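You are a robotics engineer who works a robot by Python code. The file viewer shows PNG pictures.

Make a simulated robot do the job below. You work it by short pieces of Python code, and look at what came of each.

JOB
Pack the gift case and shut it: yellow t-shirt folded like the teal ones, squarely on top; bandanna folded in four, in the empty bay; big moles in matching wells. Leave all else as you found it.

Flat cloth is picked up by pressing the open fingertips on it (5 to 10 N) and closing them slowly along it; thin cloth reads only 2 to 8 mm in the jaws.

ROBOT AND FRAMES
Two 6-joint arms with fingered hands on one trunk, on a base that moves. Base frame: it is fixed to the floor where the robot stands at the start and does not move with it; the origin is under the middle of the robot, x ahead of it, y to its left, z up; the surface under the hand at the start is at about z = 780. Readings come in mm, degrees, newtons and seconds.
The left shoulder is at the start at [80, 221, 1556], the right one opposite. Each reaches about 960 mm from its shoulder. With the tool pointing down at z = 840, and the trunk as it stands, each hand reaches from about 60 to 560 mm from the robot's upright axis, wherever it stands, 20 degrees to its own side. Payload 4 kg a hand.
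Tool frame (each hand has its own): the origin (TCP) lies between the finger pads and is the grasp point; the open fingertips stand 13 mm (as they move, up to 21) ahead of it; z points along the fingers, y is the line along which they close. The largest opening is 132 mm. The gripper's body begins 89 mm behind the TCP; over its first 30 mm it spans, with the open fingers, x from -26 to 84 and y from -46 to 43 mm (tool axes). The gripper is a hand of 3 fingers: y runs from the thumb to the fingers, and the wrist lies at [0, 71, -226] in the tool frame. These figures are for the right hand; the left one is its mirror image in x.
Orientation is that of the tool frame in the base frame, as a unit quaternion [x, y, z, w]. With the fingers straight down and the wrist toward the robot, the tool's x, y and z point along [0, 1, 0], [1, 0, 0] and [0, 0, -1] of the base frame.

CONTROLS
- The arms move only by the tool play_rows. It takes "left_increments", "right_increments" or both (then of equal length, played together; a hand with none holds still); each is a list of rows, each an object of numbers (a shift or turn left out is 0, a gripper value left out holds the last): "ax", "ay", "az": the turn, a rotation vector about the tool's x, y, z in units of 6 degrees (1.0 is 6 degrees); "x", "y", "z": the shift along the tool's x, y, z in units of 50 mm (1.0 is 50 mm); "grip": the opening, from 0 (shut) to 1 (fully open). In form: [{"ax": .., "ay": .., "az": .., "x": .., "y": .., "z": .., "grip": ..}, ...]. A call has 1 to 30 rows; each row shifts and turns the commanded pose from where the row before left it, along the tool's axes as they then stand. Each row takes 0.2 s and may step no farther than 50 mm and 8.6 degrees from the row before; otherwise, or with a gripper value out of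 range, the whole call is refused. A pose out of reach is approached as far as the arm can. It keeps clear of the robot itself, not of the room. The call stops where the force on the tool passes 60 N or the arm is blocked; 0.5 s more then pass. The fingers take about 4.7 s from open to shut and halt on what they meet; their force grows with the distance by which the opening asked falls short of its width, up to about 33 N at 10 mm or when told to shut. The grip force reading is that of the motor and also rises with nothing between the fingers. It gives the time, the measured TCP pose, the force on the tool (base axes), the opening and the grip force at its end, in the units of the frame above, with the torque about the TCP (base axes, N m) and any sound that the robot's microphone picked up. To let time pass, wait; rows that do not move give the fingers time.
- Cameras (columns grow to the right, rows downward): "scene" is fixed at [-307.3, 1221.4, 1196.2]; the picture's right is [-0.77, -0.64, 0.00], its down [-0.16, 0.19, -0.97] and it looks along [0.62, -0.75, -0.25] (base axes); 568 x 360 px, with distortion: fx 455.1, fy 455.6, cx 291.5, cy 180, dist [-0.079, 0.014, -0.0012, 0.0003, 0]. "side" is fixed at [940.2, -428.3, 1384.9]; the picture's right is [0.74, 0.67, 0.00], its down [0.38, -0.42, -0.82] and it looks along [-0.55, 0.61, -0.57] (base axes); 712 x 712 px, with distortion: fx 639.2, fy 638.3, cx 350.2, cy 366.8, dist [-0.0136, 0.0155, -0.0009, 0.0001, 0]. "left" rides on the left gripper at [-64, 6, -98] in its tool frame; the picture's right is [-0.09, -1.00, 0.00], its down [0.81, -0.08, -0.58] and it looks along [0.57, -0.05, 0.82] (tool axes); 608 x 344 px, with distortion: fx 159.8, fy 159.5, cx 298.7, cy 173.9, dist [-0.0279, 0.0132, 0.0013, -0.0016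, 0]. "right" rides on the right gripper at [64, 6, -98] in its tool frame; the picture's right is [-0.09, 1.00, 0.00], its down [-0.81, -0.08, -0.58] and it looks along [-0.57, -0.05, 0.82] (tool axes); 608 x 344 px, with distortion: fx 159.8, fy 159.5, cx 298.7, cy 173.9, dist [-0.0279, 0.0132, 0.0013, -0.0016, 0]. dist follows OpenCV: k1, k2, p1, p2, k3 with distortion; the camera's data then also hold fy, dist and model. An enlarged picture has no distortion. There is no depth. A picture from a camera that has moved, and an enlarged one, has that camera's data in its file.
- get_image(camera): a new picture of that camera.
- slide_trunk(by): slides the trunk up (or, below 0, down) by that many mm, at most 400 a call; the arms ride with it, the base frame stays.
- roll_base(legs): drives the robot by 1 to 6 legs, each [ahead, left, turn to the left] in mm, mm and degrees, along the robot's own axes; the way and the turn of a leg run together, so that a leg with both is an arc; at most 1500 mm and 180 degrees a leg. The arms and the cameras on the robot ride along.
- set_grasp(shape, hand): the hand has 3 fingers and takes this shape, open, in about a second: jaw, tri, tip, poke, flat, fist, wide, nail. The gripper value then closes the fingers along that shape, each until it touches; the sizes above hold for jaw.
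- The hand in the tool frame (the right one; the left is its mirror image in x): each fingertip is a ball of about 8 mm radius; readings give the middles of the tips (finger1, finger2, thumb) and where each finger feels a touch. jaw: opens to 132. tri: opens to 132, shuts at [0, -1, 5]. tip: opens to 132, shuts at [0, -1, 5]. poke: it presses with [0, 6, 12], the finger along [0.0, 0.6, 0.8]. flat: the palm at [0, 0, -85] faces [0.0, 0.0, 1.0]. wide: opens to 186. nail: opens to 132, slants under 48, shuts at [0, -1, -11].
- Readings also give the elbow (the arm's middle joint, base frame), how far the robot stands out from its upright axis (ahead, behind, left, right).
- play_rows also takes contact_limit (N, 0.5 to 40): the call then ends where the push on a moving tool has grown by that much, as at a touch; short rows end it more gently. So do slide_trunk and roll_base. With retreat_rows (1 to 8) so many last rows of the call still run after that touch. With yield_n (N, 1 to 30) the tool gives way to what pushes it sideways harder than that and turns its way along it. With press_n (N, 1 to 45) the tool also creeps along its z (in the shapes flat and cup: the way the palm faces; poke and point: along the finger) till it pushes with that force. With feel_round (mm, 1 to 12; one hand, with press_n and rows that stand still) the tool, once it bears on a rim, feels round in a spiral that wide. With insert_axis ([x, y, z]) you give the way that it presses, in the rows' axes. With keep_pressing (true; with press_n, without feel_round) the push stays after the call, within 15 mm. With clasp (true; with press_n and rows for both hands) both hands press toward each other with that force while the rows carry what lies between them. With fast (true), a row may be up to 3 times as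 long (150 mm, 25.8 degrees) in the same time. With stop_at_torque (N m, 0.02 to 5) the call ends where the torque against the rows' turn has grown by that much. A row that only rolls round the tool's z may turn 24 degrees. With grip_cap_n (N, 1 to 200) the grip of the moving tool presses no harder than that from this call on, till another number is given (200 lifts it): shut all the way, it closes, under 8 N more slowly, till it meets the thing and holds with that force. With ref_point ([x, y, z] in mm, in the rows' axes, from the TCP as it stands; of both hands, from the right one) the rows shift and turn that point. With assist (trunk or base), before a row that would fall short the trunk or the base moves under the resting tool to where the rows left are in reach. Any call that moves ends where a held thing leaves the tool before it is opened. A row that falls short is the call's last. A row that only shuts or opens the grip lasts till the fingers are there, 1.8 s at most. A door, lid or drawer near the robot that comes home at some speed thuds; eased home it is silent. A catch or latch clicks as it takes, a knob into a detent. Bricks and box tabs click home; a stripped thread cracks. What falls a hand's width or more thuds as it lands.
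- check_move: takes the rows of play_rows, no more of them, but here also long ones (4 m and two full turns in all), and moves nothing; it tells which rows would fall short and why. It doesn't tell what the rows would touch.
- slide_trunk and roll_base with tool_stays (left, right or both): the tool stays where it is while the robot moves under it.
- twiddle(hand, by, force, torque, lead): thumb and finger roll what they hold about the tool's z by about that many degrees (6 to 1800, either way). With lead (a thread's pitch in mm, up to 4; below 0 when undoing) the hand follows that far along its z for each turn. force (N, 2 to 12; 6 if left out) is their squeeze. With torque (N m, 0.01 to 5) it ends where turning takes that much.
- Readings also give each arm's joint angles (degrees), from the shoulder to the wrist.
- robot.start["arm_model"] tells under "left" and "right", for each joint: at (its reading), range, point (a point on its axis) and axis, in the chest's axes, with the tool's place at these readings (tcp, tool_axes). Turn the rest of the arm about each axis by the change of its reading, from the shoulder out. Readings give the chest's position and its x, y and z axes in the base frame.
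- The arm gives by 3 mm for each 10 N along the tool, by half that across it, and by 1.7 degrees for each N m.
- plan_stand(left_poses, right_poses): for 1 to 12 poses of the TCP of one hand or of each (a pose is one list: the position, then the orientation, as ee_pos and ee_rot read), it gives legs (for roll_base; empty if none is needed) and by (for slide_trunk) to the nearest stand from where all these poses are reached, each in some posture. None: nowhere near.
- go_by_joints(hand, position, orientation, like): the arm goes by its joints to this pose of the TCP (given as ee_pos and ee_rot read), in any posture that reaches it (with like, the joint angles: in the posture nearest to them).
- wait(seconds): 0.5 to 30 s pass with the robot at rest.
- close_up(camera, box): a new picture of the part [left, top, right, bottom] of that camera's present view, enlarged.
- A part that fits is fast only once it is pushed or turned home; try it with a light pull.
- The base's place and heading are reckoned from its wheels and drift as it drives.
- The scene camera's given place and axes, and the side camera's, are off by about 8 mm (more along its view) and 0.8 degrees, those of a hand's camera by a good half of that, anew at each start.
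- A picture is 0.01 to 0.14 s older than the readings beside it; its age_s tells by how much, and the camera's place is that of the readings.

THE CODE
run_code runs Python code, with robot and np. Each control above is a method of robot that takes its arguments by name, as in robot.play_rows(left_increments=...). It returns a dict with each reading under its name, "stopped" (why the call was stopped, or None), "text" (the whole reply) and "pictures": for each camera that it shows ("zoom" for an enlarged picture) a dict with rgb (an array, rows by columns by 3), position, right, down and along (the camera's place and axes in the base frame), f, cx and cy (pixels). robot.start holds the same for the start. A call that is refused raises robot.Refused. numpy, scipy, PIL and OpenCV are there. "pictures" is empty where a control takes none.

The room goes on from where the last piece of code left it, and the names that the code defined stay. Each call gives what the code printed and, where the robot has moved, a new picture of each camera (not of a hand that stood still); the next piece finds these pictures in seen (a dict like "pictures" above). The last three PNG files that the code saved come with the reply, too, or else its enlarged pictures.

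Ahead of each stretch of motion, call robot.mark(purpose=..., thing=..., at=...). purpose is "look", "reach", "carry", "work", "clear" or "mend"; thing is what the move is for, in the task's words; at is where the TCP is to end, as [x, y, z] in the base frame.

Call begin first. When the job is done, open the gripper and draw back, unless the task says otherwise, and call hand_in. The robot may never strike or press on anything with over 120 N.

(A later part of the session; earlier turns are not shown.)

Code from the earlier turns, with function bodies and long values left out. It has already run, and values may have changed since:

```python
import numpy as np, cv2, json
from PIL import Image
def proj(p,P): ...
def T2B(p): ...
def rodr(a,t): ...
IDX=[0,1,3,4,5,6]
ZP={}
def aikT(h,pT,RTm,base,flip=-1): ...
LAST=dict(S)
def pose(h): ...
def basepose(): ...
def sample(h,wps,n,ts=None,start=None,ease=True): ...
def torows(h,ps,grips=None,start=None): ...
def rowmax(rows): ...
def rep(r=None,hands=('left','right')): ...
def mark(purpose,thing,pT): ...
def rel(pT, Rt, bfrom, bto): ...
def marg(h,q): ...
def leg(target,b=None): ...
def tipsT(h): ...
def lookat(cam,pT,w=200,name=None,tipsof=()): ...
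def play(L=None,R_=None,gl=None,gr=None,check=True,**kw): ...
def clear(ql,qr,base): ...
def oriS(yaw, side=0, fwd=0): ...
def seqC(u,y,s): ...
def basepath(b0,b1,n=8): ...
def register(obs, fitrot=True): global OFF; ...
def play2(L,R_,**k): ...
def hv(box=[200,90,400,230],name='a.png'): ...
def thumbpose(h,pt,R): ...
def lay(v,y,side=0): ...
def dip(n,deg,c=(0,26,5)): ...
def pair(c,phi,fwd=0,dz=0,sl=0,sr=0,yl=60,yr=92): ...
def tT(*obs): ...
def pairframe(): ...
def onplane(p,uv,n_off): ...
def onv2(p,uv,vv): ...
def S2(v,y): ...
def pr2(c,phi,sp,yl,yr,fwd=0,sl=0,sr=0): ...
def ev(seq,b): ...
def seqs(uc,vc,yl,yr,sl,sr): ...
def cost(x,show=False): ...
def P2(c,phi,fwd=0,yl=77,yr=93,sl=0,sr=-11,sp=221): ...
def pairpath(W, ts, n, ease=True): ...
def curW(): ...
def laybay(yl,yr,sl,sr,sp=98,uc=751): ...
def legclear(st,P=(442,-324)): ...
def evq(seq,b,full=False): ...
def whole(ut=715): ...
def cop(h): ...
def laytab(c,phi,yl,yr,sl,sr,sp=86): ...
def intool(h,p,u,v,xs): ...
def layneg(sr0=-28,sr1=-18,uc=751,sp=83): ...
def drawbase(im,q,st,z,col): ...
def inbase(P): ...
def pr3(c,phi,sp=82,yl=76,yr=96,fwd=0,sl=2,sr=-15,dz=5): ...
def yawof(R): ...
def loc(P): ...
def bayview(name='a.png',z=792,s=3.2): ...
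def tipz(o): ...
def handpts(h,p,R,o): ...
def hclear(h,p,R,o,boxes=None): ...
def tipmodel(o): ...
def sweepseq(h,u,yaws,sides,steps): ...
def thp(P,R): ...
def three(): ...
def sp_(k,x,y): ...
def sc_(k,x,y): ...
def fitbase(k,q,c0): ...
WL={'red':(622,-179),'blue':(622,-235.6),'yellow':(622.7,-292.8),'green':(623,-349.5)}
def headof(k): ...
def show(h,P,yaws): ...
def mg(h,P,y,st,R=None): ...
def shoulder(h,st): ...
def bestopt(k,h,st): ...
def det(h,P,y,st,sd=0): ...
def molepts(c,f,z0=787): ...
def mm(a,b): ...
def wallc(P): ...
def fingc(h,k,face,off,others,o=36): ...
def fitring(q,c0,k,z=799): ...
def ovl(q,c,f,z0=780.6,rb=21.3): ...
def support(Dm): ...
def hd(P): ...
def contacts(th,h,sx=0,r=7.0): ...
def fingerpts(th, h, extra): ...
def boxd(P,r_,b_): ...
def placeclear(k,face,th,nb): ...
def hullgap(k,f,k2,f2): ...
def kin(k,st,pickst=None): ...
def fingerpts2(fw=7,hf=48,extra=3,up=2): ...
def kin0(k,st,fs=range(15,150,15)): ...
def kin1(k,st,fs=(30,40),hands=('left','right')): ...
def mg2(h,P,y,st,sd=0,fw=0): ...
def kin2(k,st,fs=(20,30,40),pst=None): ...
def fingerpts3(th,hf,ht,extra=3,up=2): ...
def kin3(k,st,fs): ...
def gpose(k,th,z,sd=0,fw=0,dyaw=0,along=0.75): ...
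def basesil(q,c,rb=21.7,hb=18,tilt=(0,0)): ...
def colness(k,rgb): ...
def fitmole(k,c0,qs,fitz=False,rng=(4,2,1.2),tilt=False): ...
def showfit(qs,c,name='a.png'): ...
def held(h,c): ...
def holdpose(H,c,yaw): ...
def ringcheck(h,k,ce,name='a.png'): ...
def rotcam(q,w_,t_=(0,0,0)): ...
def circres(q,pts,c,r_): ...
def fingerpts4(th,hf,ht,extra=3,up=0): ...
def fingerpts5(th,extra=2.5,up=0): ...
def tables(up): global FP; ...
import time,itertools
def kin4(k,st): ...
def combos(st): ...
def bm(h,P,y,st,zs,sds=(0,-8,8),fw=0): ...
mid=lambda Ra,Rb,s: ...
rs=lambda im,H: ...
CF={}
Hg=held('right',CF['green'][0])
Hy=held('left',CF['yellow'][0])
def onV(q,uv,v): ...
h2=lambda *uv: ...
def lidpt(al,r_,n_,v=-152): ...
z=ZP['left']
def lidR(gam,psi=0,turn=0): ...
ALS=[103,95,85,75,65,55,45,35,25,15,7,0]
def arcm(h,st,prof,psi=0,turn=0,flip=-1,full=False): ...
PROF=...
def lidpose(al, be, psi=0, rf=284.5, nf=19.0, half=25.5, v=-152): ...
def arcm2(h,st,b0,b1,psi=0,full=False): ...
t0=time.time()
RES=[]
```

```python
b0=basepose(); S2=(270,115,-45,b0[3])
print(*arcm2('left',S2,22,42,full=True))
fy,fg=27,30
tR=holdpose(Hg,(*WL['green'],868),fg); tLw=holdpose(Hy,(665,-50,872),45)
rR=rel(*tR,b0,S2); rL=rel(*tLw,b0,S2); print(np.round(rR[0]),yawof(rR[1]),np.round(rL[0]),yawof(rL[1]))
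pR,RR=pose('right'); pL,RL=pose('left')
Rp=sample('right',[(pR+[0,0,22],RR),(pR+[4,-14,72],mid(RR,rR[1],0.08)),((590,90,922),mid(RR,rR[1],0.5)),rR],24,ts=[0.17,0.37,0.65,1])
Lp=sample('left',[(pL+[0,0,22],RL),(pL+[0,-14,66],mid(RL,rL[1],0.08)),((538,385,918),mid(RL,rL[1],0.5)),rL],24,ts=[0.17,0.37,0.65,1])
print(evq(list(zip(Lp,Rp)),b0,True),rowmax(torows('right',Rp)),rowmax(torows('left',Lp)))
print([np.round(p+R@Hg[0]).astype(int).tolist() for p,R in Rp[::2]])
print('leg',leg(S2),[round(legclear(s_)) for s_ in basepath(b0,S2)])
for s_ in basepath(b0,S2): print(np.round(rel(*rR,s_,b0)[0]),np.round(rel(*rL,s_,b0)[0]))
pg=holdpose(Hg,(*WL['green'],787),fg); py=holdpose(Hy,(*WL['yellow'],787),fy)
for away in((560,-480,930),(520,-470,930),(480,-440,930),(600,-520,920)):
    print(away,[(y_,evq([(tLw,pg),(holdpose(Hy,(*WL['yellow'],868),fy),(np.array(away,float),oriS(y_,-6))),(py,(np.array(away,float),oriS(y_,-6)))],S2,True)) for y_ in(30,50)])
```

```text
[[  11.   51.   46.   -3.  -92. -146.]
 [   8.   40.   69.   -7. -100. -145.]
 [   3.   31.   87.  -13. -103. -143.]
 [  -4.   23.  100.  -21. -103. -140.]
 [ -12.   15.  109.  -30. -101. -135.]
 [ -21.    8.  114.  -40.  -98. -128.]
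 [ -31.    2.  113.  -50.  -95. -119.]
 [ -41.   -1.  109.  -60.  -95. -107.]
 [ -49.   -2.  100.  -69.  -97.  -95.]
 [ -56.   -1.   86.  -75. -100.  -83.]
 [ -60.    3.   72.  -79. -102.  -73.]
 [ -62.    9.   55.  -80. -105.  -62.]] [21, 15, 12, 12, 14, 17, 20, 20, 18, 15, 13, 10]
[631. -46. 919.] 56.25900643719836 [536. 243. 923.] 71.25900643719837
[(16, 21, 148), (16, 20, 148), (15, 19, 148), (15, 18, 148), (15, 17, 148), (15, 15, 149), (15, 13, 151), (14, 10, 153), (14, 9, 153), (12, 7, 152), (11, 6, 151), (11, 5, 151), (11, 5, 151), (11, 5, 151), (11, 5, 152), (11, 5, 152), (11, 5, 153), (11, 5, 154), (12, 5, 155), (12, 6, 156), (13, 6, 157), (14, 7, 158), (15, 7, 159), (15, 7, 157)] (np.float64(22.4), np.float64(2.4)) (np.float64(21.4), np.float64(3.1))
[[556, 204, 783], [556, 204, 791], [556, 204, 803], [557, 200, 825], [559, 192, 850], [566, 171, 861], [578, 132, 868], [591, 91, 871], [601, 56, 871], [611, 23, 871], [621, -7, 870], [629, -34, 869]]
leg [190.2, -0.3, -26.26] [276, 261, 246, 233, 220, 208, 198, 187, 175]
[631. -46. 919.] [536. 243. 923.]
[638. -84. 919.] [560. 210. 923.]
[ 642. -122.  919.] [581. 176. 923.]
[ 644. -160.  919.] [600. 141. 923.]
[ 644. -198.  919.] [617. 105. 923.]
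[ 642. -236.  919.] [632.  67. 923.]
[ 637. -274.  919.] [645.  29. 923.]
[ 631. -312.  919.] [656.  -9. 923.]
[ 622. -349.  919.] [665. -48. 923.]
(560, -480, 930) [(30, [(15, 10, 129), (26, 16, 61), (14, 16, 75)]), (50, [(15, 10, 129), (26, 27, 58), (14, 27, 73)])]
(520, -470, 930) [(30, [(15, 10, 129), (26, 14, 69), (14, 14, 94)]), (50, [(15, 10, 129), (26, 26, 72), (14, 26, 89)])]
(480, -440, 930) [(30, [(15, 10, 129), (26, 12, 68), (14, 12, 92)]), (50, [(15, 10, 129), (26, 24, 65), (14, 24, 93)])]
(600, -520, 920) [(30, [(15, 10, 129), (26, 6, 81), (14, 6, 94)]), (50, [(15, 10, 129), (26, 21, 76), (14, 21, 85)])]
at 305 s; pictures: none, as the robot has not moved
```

```python
mark('carry','green and yellow moles',rR[0])
r=play(Lp,Rp)
ims=[]
for k,h,H_ in(('green','right',Hg),('yellow','left',Hy)):
    ce=pose(h)[0]+pose(h)[1]@H_[0]; qs=[lookat('side',ce+[0,0,25],130),lookat('scene',ce+[0,0,25],170)]
    CF[k]=fitmole(k,ce,qs,fitz=True,tilt=True,rng=(4,2,1)); print(k,np.round(ce,1),CF[k])
    showfit(qs,CF[k][0],'a.png' if k=='green' else 'b.png')
```

```text
t 310.6 stopped None {}
left T [536.8 241.6 923.7] y [ 0.31  0.95 -0.  ] z [-0.06  0.02 -1.  ] F [0.1, 0.1, -0.1] open 33.6 gf 14.2 tips [[-12.3, 24.0, 4.9], [12.1, 23.6, 5.3], [0.8, -24.9, 3.9]] {'left_touch': [[-11.6, 18.3, 5.9], [10.3, 17.9, 5.7], [-1.2, -18.3, 4.5]]}
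right T [632.3 -46.2 919.1] y [ 0.55  0.83 -0.  ] z [ 0.09 -0.06 -0.99] F [-0.2, 0.8, -1.1] open 32.5 gf 14.1 tips [[11.0, 24.3, 5.9], [-11.3, 24.9, 4.8], [0.3, -23.2, 3.1]] {'right_touch': [[12.4, 19.0, 6.0], [-10.9, 18.9, 7.3], [-0.8, -16.7, 3.9]]}
["left joints allow a turn about the tool's z of: [20.0, -70.0]", "right joints allow a turn about the tool's z of: [20.0, -110.0]"]
green [633.4 -46.  868.2] (array([629. , -44.8, 867.6]), array([-0.4,  6. ]), 0.22)
yellow [537.9 240.2 872.7] (array([540.3, 235.4, 871.4]), array([-3.5, -0.1]), 0.21)
at 311 s; pictures: scene, right, left, side, a.png, b.png
```

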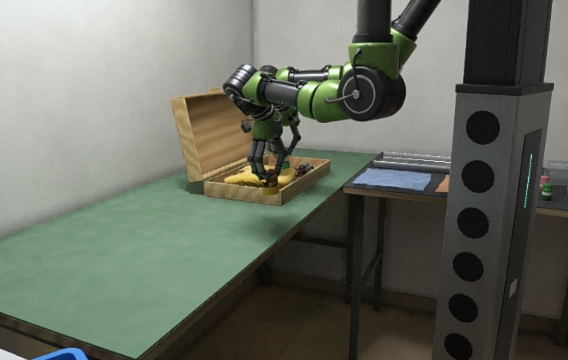

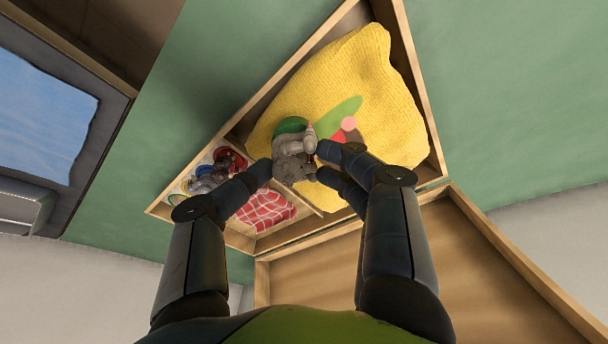

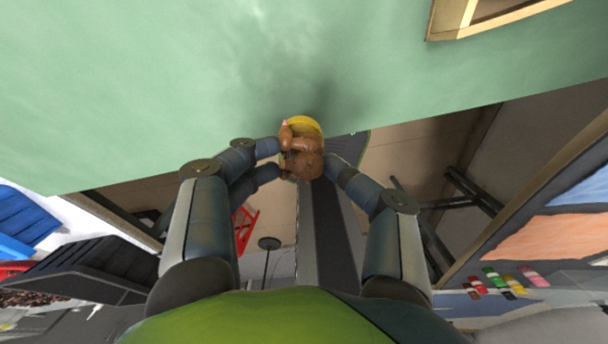

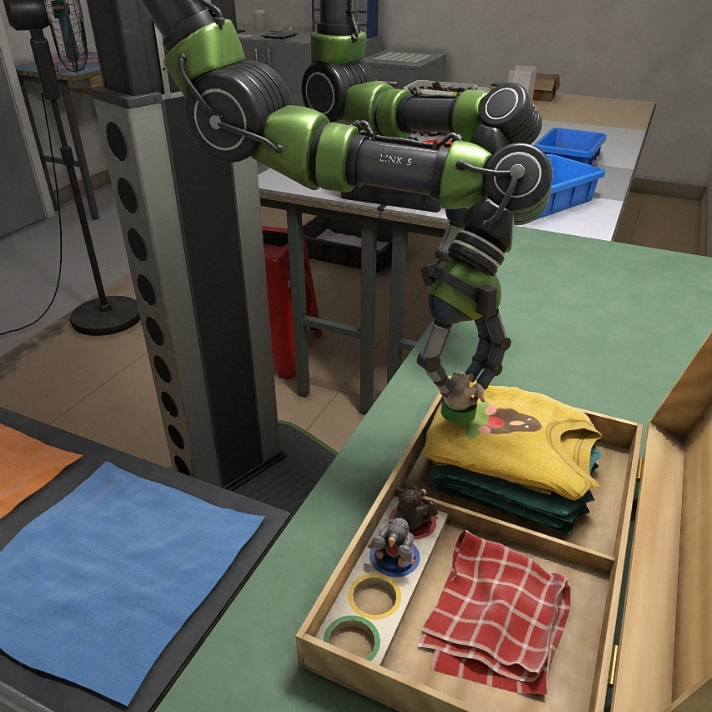

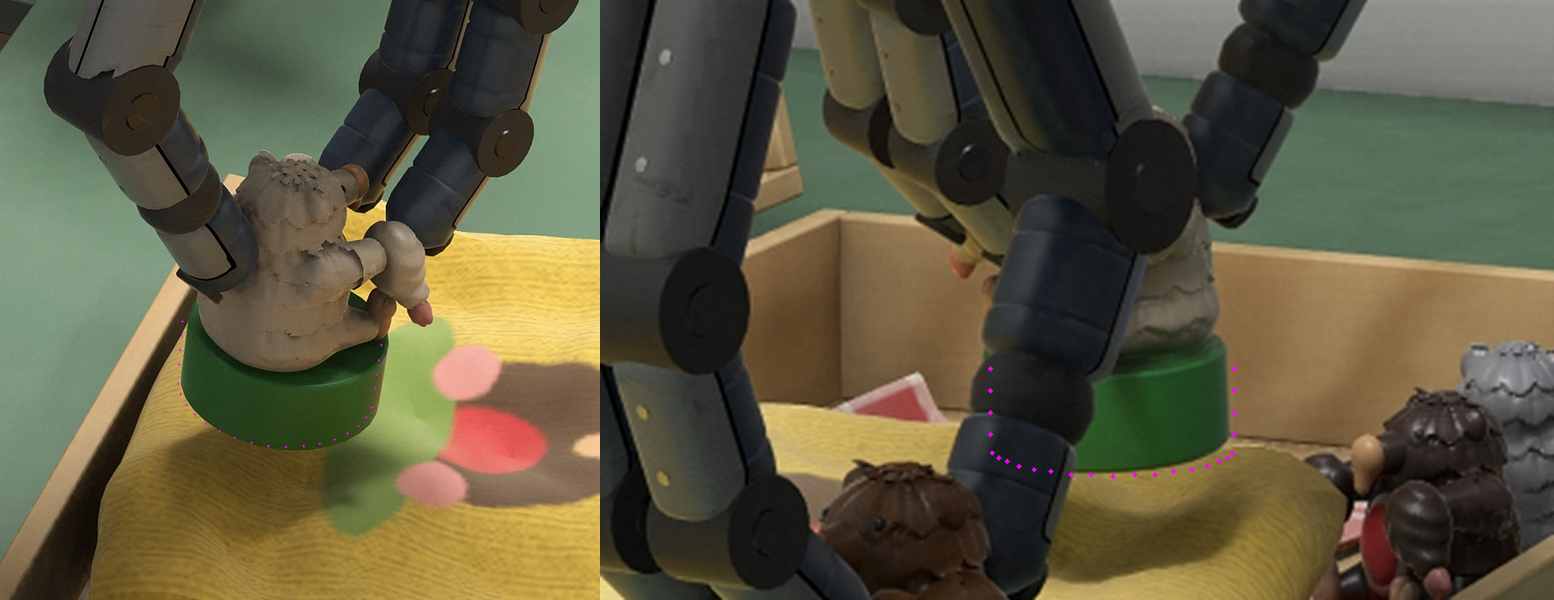

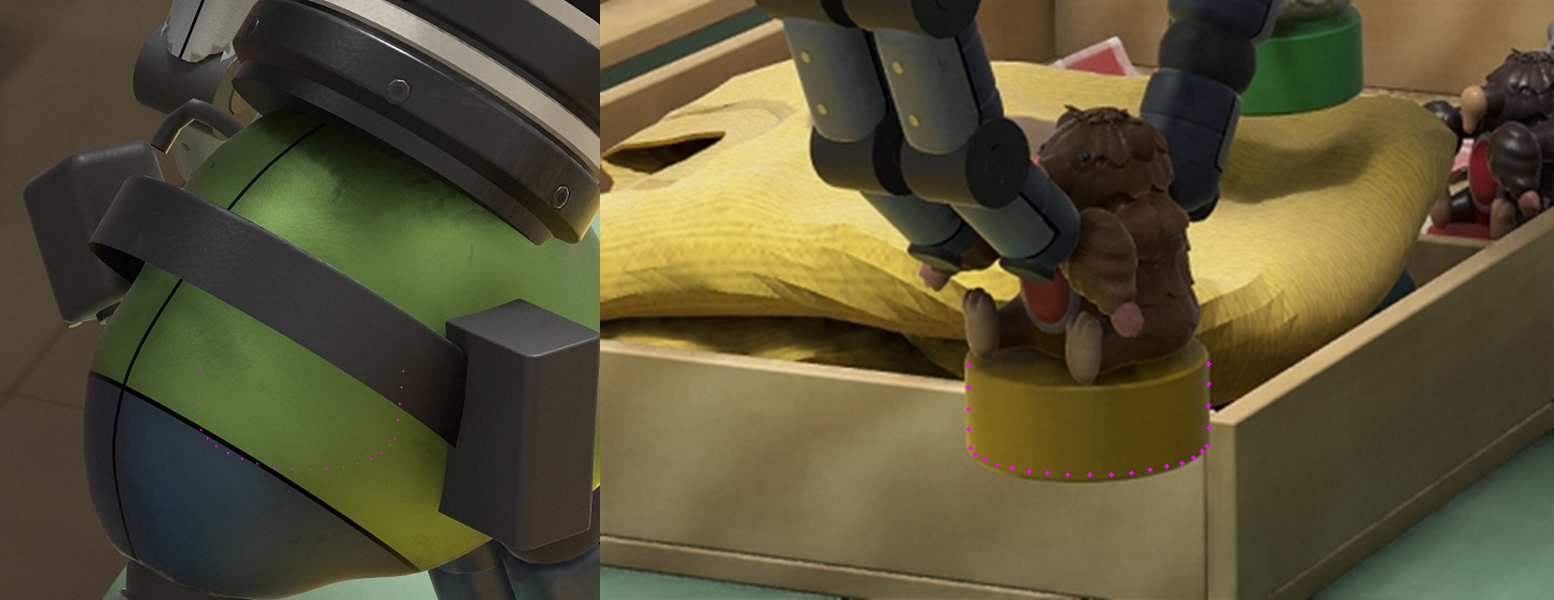

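```python
mark('carry','green and yellow moles',tR[0])
r=robot.roll_base(legs=[leg(S2)]); rep(r); print(basepose())
A1=lookat('side',pose('right')[0]+[0,0,-20],150,tipsof=('right',)); A2=lookat('scene',pose('right')[0]+[0,0,-20],220,tipsof=('right',)); A3=lookat('side',pose('left')[0]+[0,0,-20],150,tipsof=('left',)); A4=lookat('scene',pose('left')[0]+[0,0,-20],220,tipsof=('left',))
Image.fromarray(np.hstack([A1['im'],A3['im']])).save('a.png')
Image.fromarray(np.vstack([cv2.resize(A['im'],None,fx=2,fy=2,interpolation=cv2.INTER_CUBIC) for A in(A2,A4)])).save('b.png')
for A,h in((A1,'right'),(A3,'left'),(A2,'right'),(A4,'left')): print(A['im'].shape,[np.round(proj(A,T2B(T))[0]).tolist() for T in tipsT(h)])
```

```text
t 313.3 stopped None {}
left T [670.1 -43.5 923.5] y [ 0.7   0.72 -0.  ] z [-0.05  0.05 -1.  ] F [0.1, -0.2, -0.1] open 33.6 gf 14.1 tips [[-12.3, 24.0, 4.9], [12.1, 23.6, 5.3], [0.8, -24.9, 3.9]] {'left_touch': [[-12.5, 18.9, 5.8], [10.9, 18.2, 5.6], [-0.8, -18.3, 4.2]]}
right T [ 632.2 -344.3  919.7] y [ 0.86  0.52 -0.  ] z [ 0.05 -0.09 -0.99] F [-0.1, -0.3, -0.9] open 31.8 gf 13.6 tips [[11.0, 24.3, 5.9], [-12.1, 22.6, 5.1], [0.1, -24.0, 3.6]] {'right_touch': [[10.6, 18.1, 5.2], [-10.8, 18.4, 7.1], [-1.3, -17.8, 5.1]]}
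(np.float64(275.07607655507144), np.float64(109.14064607753265), np.float64(-44.240993562801634), 1520.5)
(712, 712, 3) [[465.0, 269.0], [475.0, 348.0], [244.0, 319.0]]
(712, 712, 3) [[495.0, 310.0], [431.0, 242.0], [258.0, 318.0]]
(357, 568, 3) [[235.0, 157.0], [229.0, 139.0], [352.0, 141.0]]
(357, 568, 3) [[220.0, 146.0], [242.0, 154.0], [350.0, 137.0]]
at 313 s; pictures: scene, right, left, side, a.png, b.png
```

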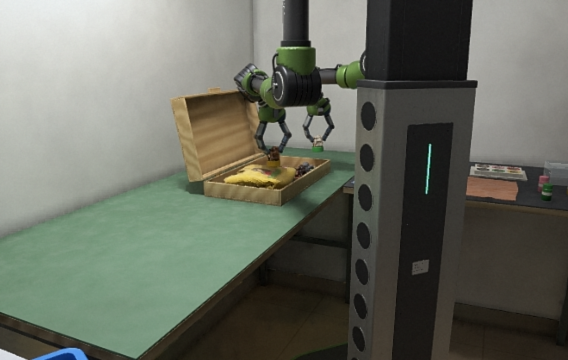

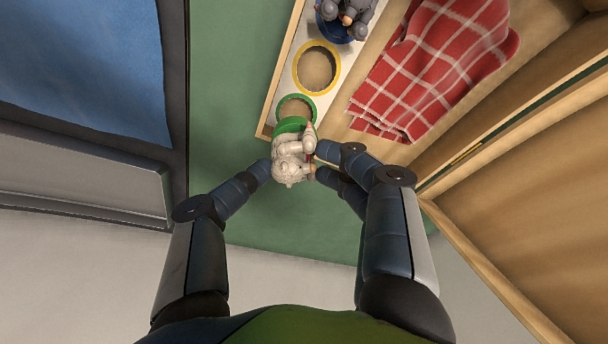

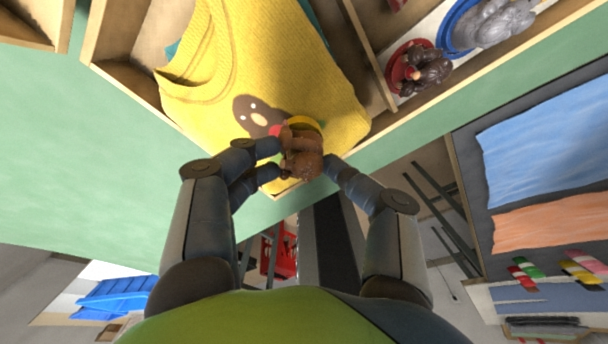

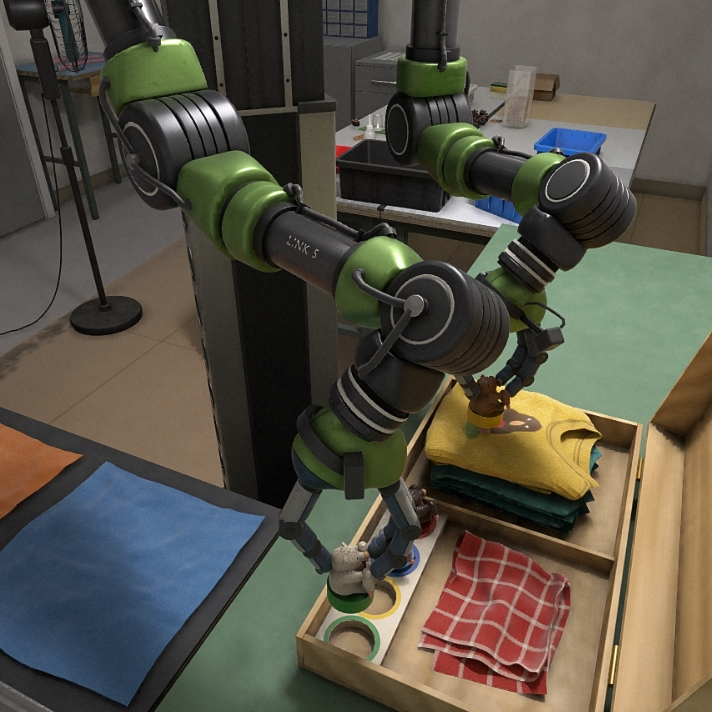

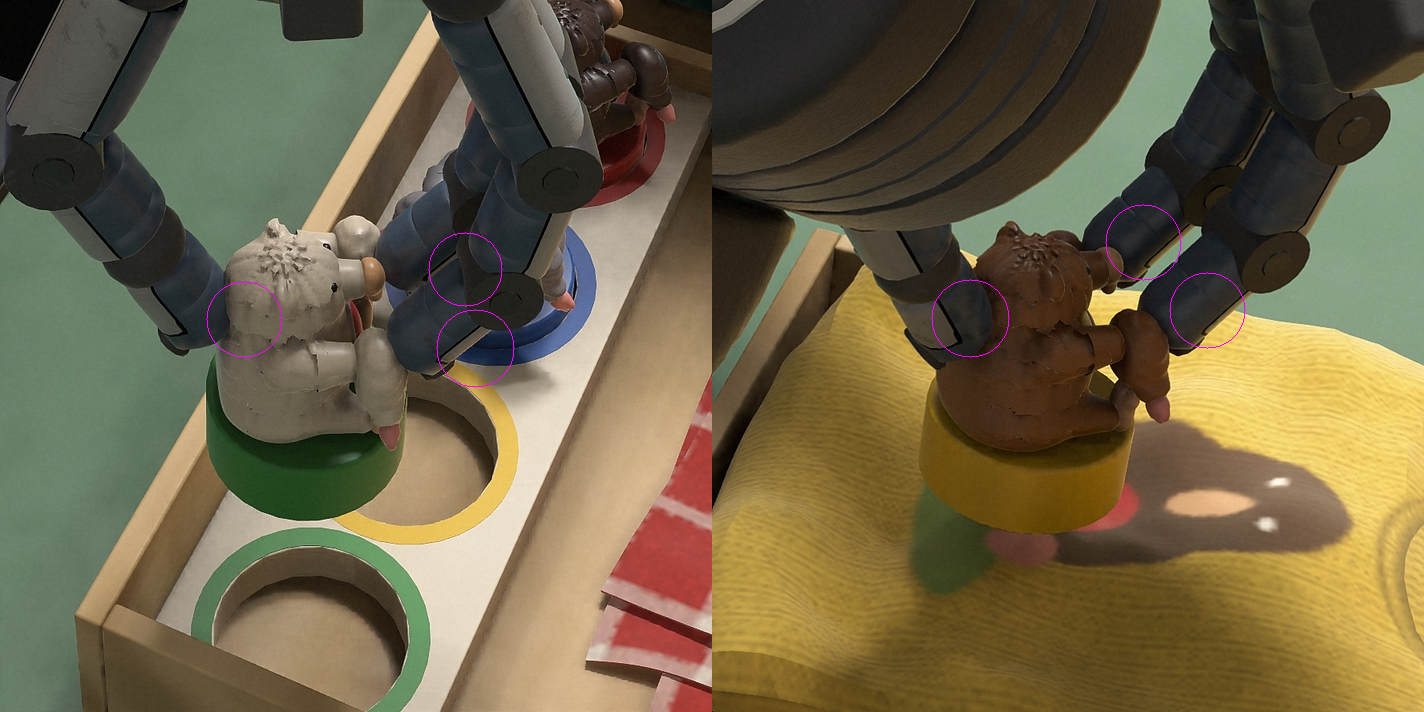

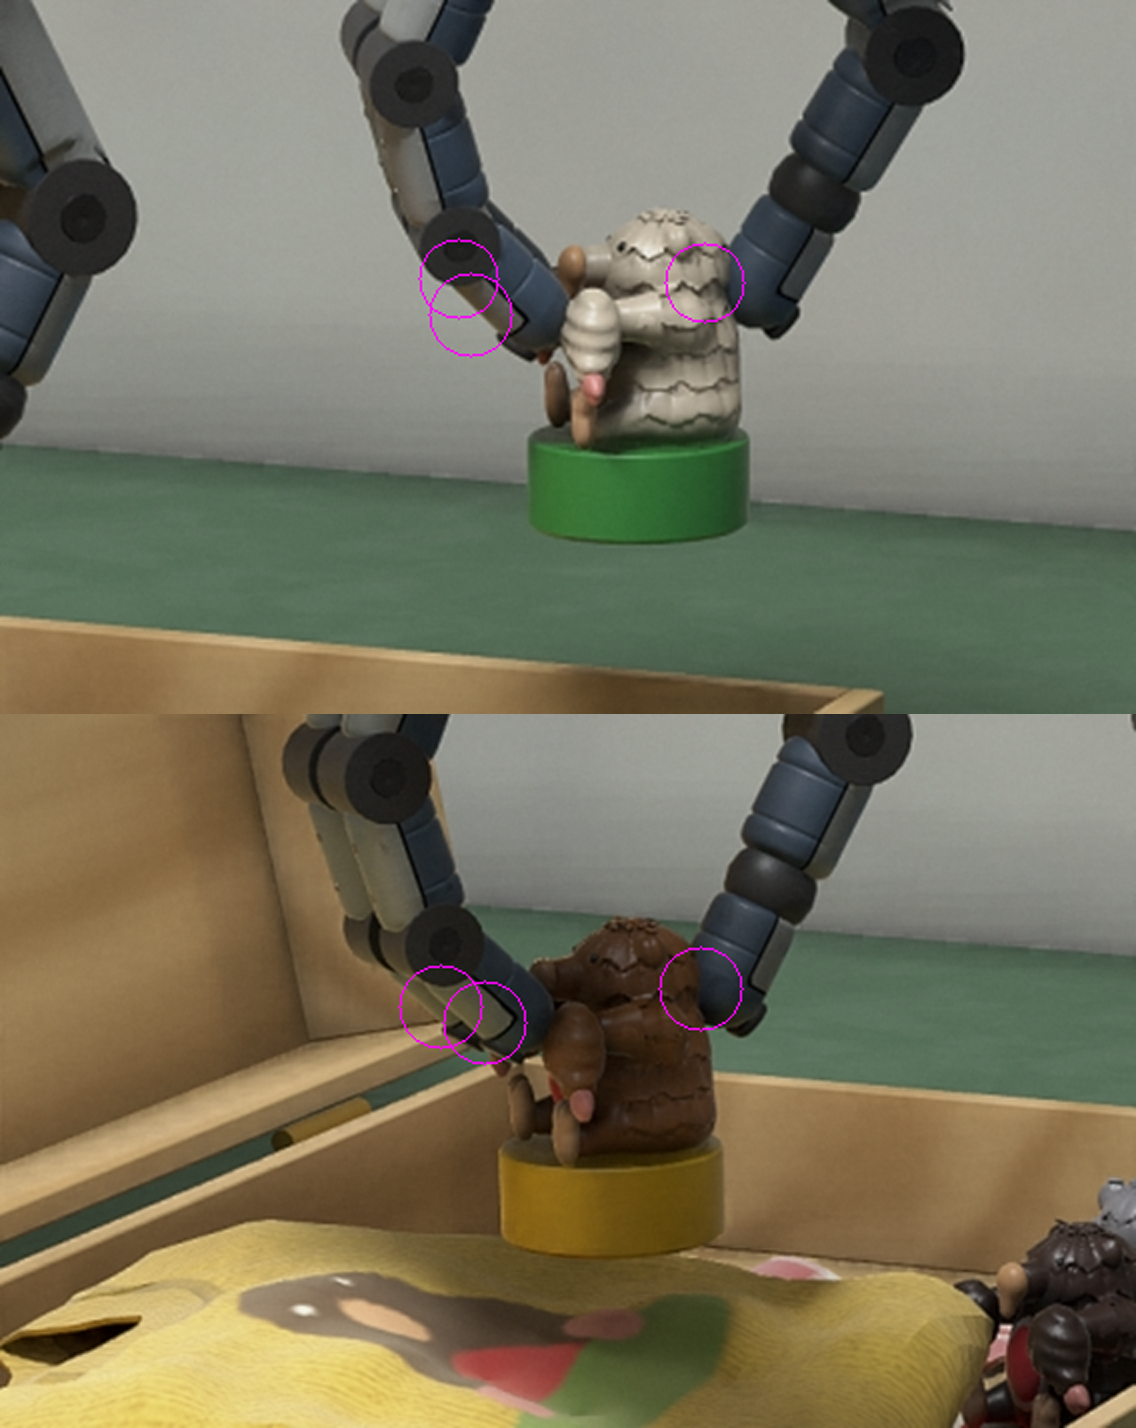

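```python
register([(A1,(465,269),(413,259)),(A1,(475,348),(424,339)),(A1,(244,319),(198,312)),(A3,(495,310),(465,310)),(A3,(431,242),(407,240)),(A3,(258,318),(243,317)),(A2,(235,157),(266,156.5)),(A2,(352,141),(378.5,144.5)),(A4,(242,154),(258.5,153.5)),(A4,(350,137),(362,138))],fitrot=True)
rep(); print(basepose())
for k,h,H_ in(('green','right',Hg),('yellow','left',Hy)):
    ce=pose(h)[0]+pose(h)[1]@H_[0]; qs=[lookat('side',ce+[0,0,25],130),lookat('scene',ce+[0,0,25],170)]
    CF[k]=fitmole(k,ce,qs,fitz=True,tilt=True,rng=(4,2,1,1)); print(k,np.round(ce,1),CF[k])
    showfit(qs,CF[k][0],'a.png' if k=='green' else 'b.png')
```

```text
OFF [-8.32 -2.15  0.   -1.1 ] res [ 1.   0.3 -0.1 -0.1 -0.7 -1.2  0.8  0.5  0.   0.8 -2.7  0.1 -1.9  0.6
  0.2 -0.9 -1.1  0.1  1.1 -0.4 -2.1]
left T [665.2 -46.1 923.5] y [ 0.71  0.7  -0.  ] z [-0.05  0.05 -1.  ] F [0.1, -0.2, -0.1] open 33.6 gf 14.1 tips [[-12.3, 24.0, 4.9], [12.1, 23.6, 5.3], [0.8, -24.9, 3.9]] {}
right T [ 621.7 -346.2  919.7] y [ 0.87  0.5  -0.  ] z [ 0.05 -0.09 -0.99] F [-0.1, -0.3, -0.9] open 31.8 gf 13.6 tips [[11.0, 24.3, 5.9], [-12.1, 22.6, 5.1], [0.1, -24.0, 3.6]] {}
(np.float64(273.0173899738789), np.float64(113.82425611519858), np.float64(-45.30140510079122), 1520.5)
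green [ 622.6 -346.3  868.8] (array([ 621. , -347.2,  870.2]), array([-2.7,  0.4]), 0.07)
yellow [665.3 -47.7 872.5] (array([663.9, -46.4, 872.7]), array([-1.1,  1.5]), 0.09)
at 313 s; pictures: a.png, b.png
```

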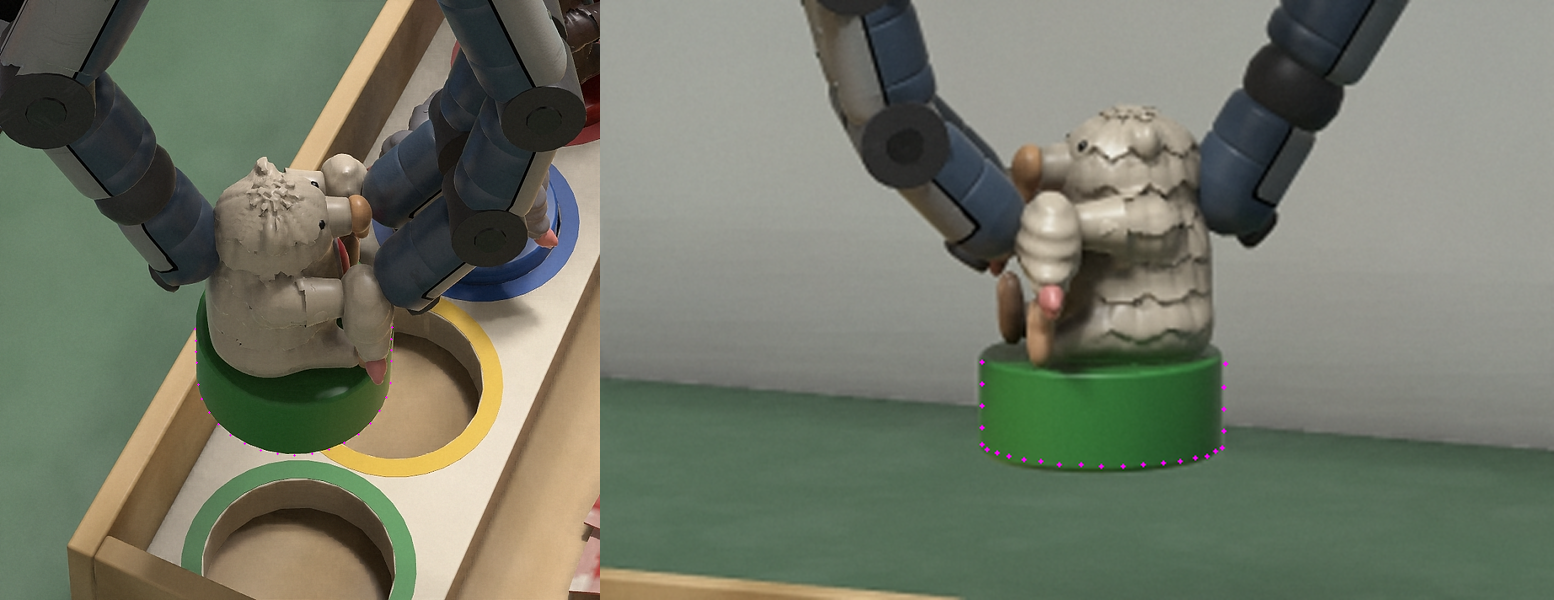

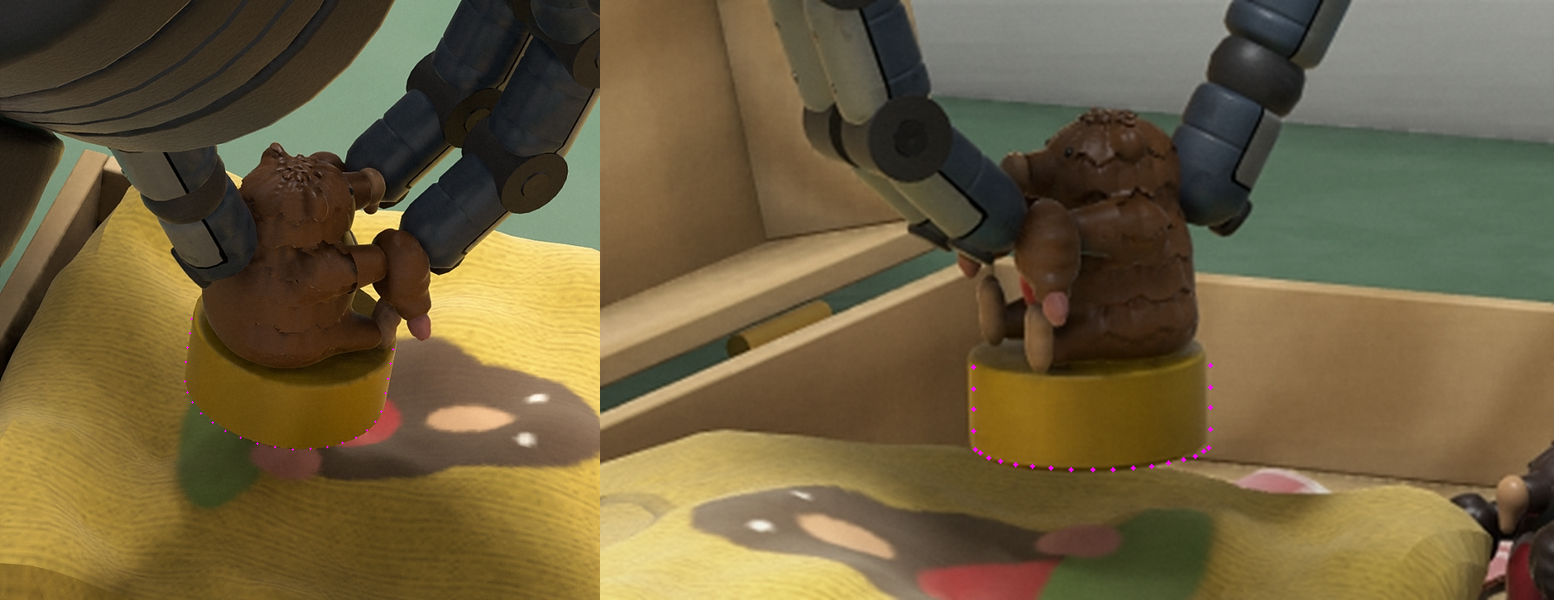

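```python
Hg=held('right',(621.2,-347.0,869.6)); Hy=held('left',(664.2,-46.6,872.6))
t1=holdpose(Hg,(623,-348.8,840),30); t2=holdpose(Hg,(623,-349.3,804.5),30)
mark('carry','green mole',holdpose(Hg,(623,-349.3,787),30)[0])
r=play(None,sample('right',[t1,t2],8,ts=[0.42,1]),contact_limit=4)
ce=pose('right')[0]+pose('right')[1]@Hg[0]; qs=[lookat('side',ce+[0,0,15],130)]
cm=fitmole('green',ce,qs,rng=(3,2,1.2)); print(np.round(ce,1),cm); showfit(qs,cm[0],'b.png')
qh=ringcheck('right','green',ce,'a.png')
```

```text
t 316.4 stopped None {}
right T [ 623.6 -348.9  854.7] y [ 0.87  0.5  -0.  ] z [ 0.05 -0.09 -0.99] F [0.2, 0.7, -0.6] open 31.8 gf 14.4 tips [[11.0, 24.3, 5.9], [-12.1, 22.6, 5.1], [0.1, -24.0, 3.6]] {'right_touch': [[10.9, 18.4, 5.7], [-11.1, 18.4, 6.4], [-1.7, -17.8, 4.7]]}
["right joints allow a turn about the tool's z of: [230.0, -110.0]"]
[ 623.1 -349.7  804.6] (array([ 622.6, -349.1,  804.6]), array([ 0., -0.]), 0.25)
at 316 s; pictures: scene, right, side, b.png, a.png
```

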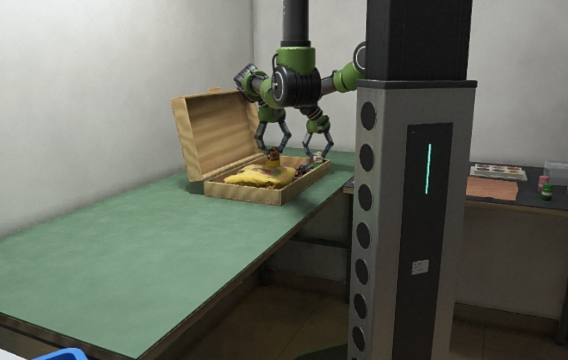

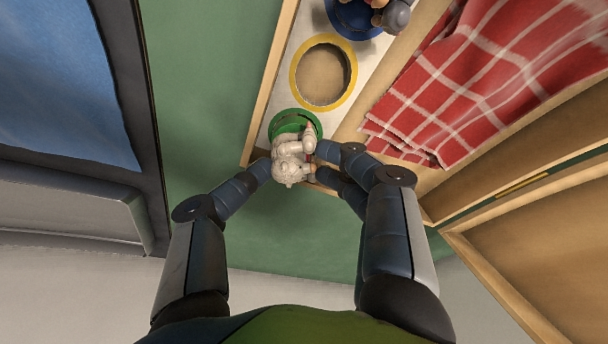

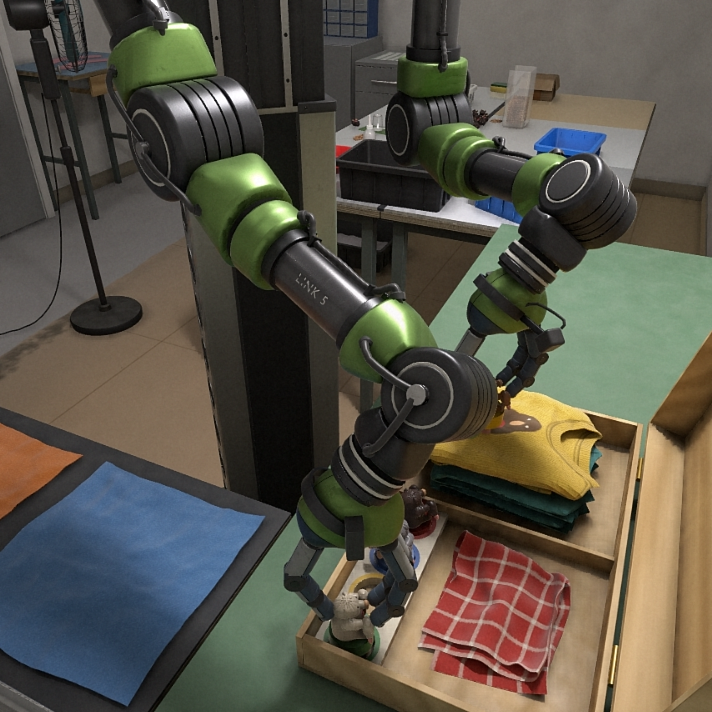

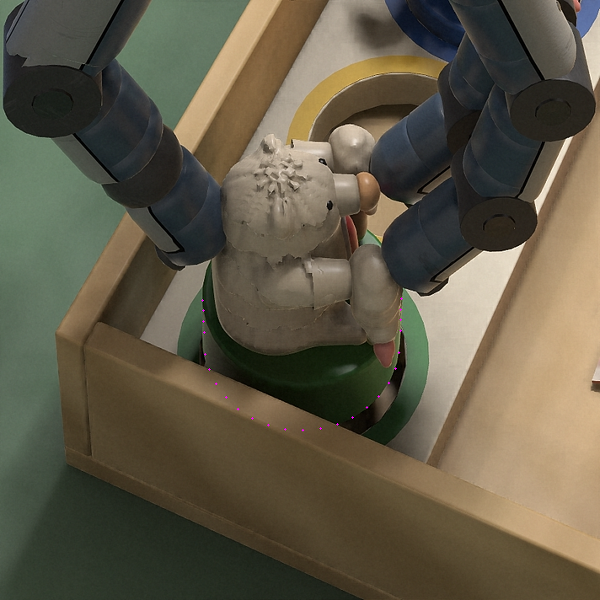

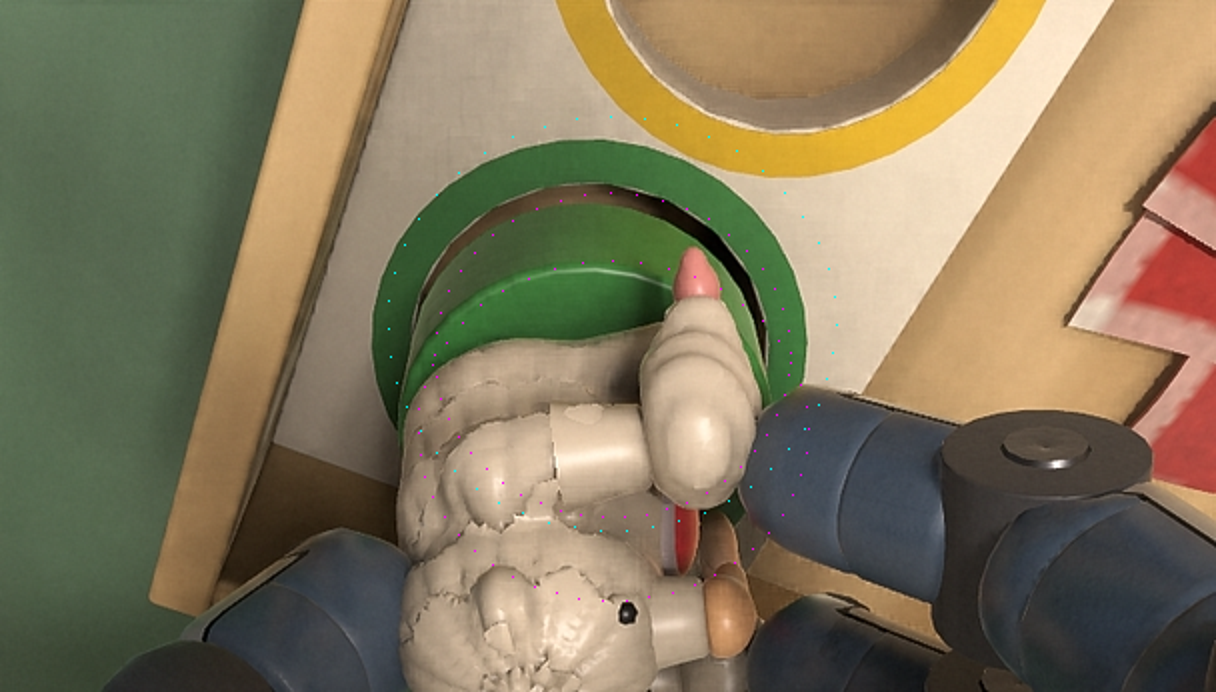

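```python
p0,R0r=pose('right'); d_=np.array([0.6,-0.1,0])
mark('carry','green mole',p0+d_+[0,0,-17])
r=play(None,[(p0+d_+[0,0,-z],R0r) for z in(1.5,4,6.5,9,11.5,14,16,17.5,19)],contact_limit=3)
print(np.round(pose('right')[0]-p0,1))
q=lookat('side',(622,-345,820),140,'b.png'); q=lookat('right',(622,-349,805),150); Image.fromarray(q['rgb']).resize((1216,690),Image.BICUBIC).save('a.png')
```

```text
t 318.8 stopped stopped in row 9 (right hand): the force on the tool changed by as much as was asked; the commanded pose now lies on the row's line, as far along as the tool got {}
right T [ 624.9 -349.   838.7] y [ 0.87  0.5  -0.  ] z [ 0.05 -0.09 -0.99] F [-0.1, 0.6, 0.9] open 31.8 gf 14.1 tips [[12.3, 22.9, 4.6], [-12.1, 22.6, 5.1], [0.1, -24.0, 3.6]] {'right_touch': [[11.3, 18.4, 5.6], [-11.5, 18.3, 7.0], [-0.9, -18.0, 5.0]]}
["right joints allow a turn about the tool's z of: [30.0, -110.0]", "stopped in row 9 (right hand): the force on the tool changed by as much as was asked; the commanded pose now lies on the row's line, as far along as the tool got"]
[  1.2  -0.1 -16. ]
at 319 s; pictures: scene, right, side, b.png, a.png
```

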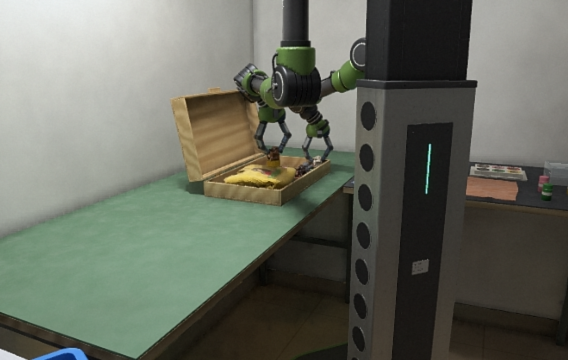

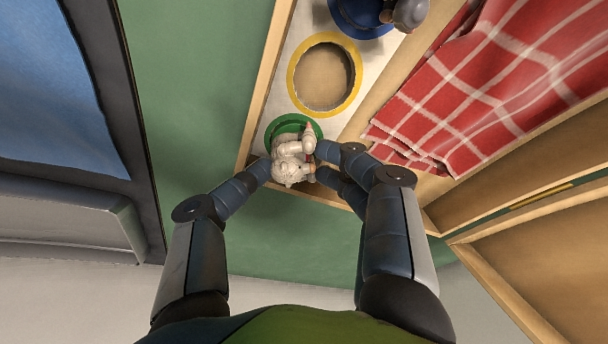

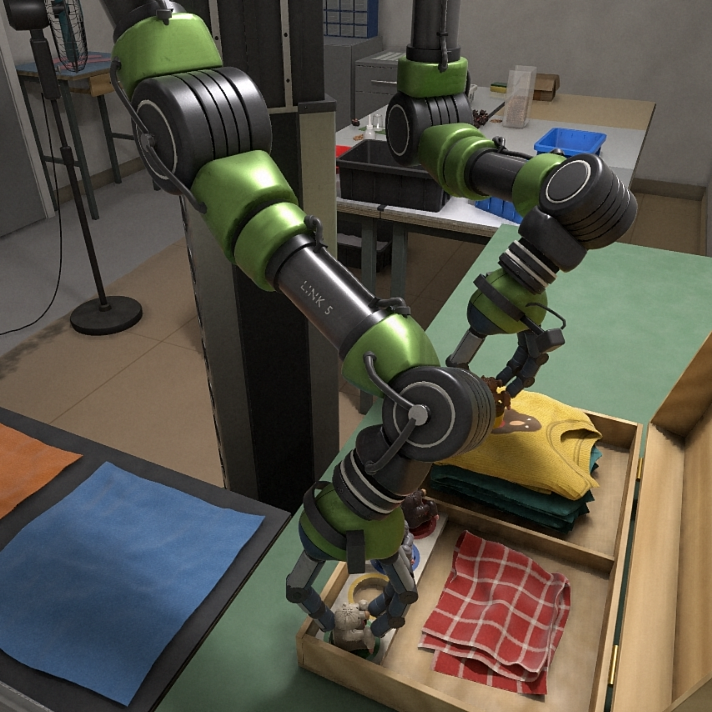

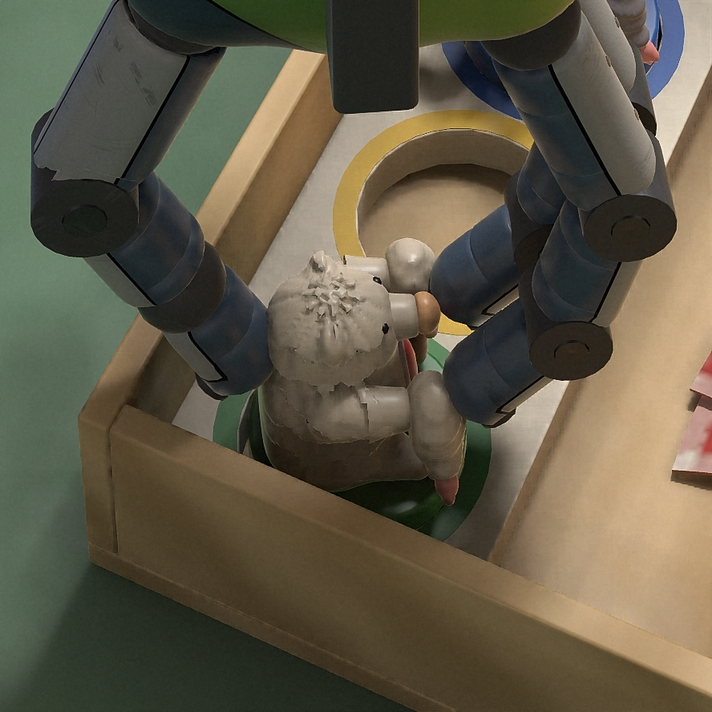

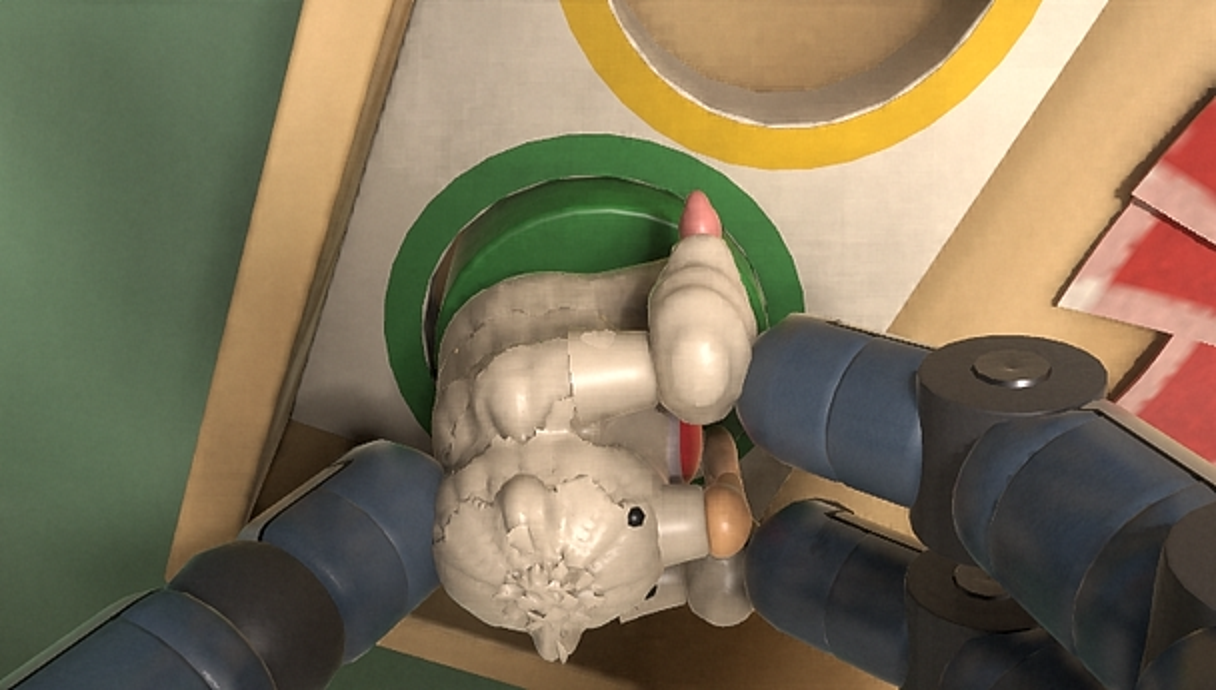

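```python
b0=basepose(); print(*arcm2('left',b0,22,42,full=True))
LA=[lidpose(al,42+(22-42)*al/103) for al in ALS]+[holdpose(Hy,(*WL['yellow'],z),27) for z in(787,868)]
pe,Re=lidpose(0,42); LA+=[(pe+[-45,0,5],Re),(pe+[-70,0,60],Re)]
QLA=[aikT('left',*x,b0) for x in LA]; res=[]
for u_,v_,z_,y_ in itertools.product((250,300,350,400,450,500),(-420,-470,-520,-570),(920,960),(0,15,30,45)):
    qr=aikT('right',(u_,v_,z_),oriS(y_,-6),b0); m=marg('right',qr)
    if m<8: continue
    res.append((round(min(clear(ql,qr,b0) for ql in QLA if ql is not None)),round(m),u_,v_,z_,y_))
for u_ in (250,300,350,400,450,500): print(sorted([x for x in res if x[2]==u_],reverse=True)[:3])
```

```text
[[  12.   50.   48.   -3.  -94. -147.]
 [   8.   40.   70.   -7. -100. -145.]
 [   3.   30.   88.  -14. -103. -143.]
 [  -4.   22.  101.  -21. -104. -140.]
 [ -12.   14.  110.  -30. -101. -135.]
 [ -21.    7.  114.  -40.  -98. -128.]
 [ -31.    2.  114.  -50.  -96. -118.]
 [ -41.   -2.  109.  -60.  -95. -107.]
 [ -49.   -3.  100.  -69.  -97.  -95.]
 [ -56.   -1.   87.  -75. -100.  -83.]
 [ -60.    3.   72.  -78. -103.  -73.]
 [ -63.    8.   55.  -80. -105.  -62.]] [21, 15, 12, 11, 14, 17, 19, 20, 18, 15, 12, 10]
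[(65, 8, 250, -420, 960, 45), (61, 15, 250, -470, 960, 45), (61, 11, 250, -420, 960, 30)]
[(55, 13, 300, -570, 920, 0), (54, 12, 300, -420, 960, 45), (54, 8, 300, -570, 960, 0)]
[(64, 11, 350, -570, 920, 0), (50, 20, 350, -570, 920, 15), (49, 15, 350, -570, 960, 15)]
[(82, 11, 400, -570, 920, 0), (63, 18, 400, -570, 920, 15), (61, 13, 400, -570, 960, 15)]
[(83, 11, 450, -570, 920, 0), (76, 18, 450, -570, 920, 15), (75, 12, 450, -570, 960, 15)]
[(94, 9, 500, -570, 920, 0), (74, 20, 500, -570, 920, 15), (69, 13, 500, -570, 960, 15)]
at 319 s; pictures: none, as the robot has not moved
```

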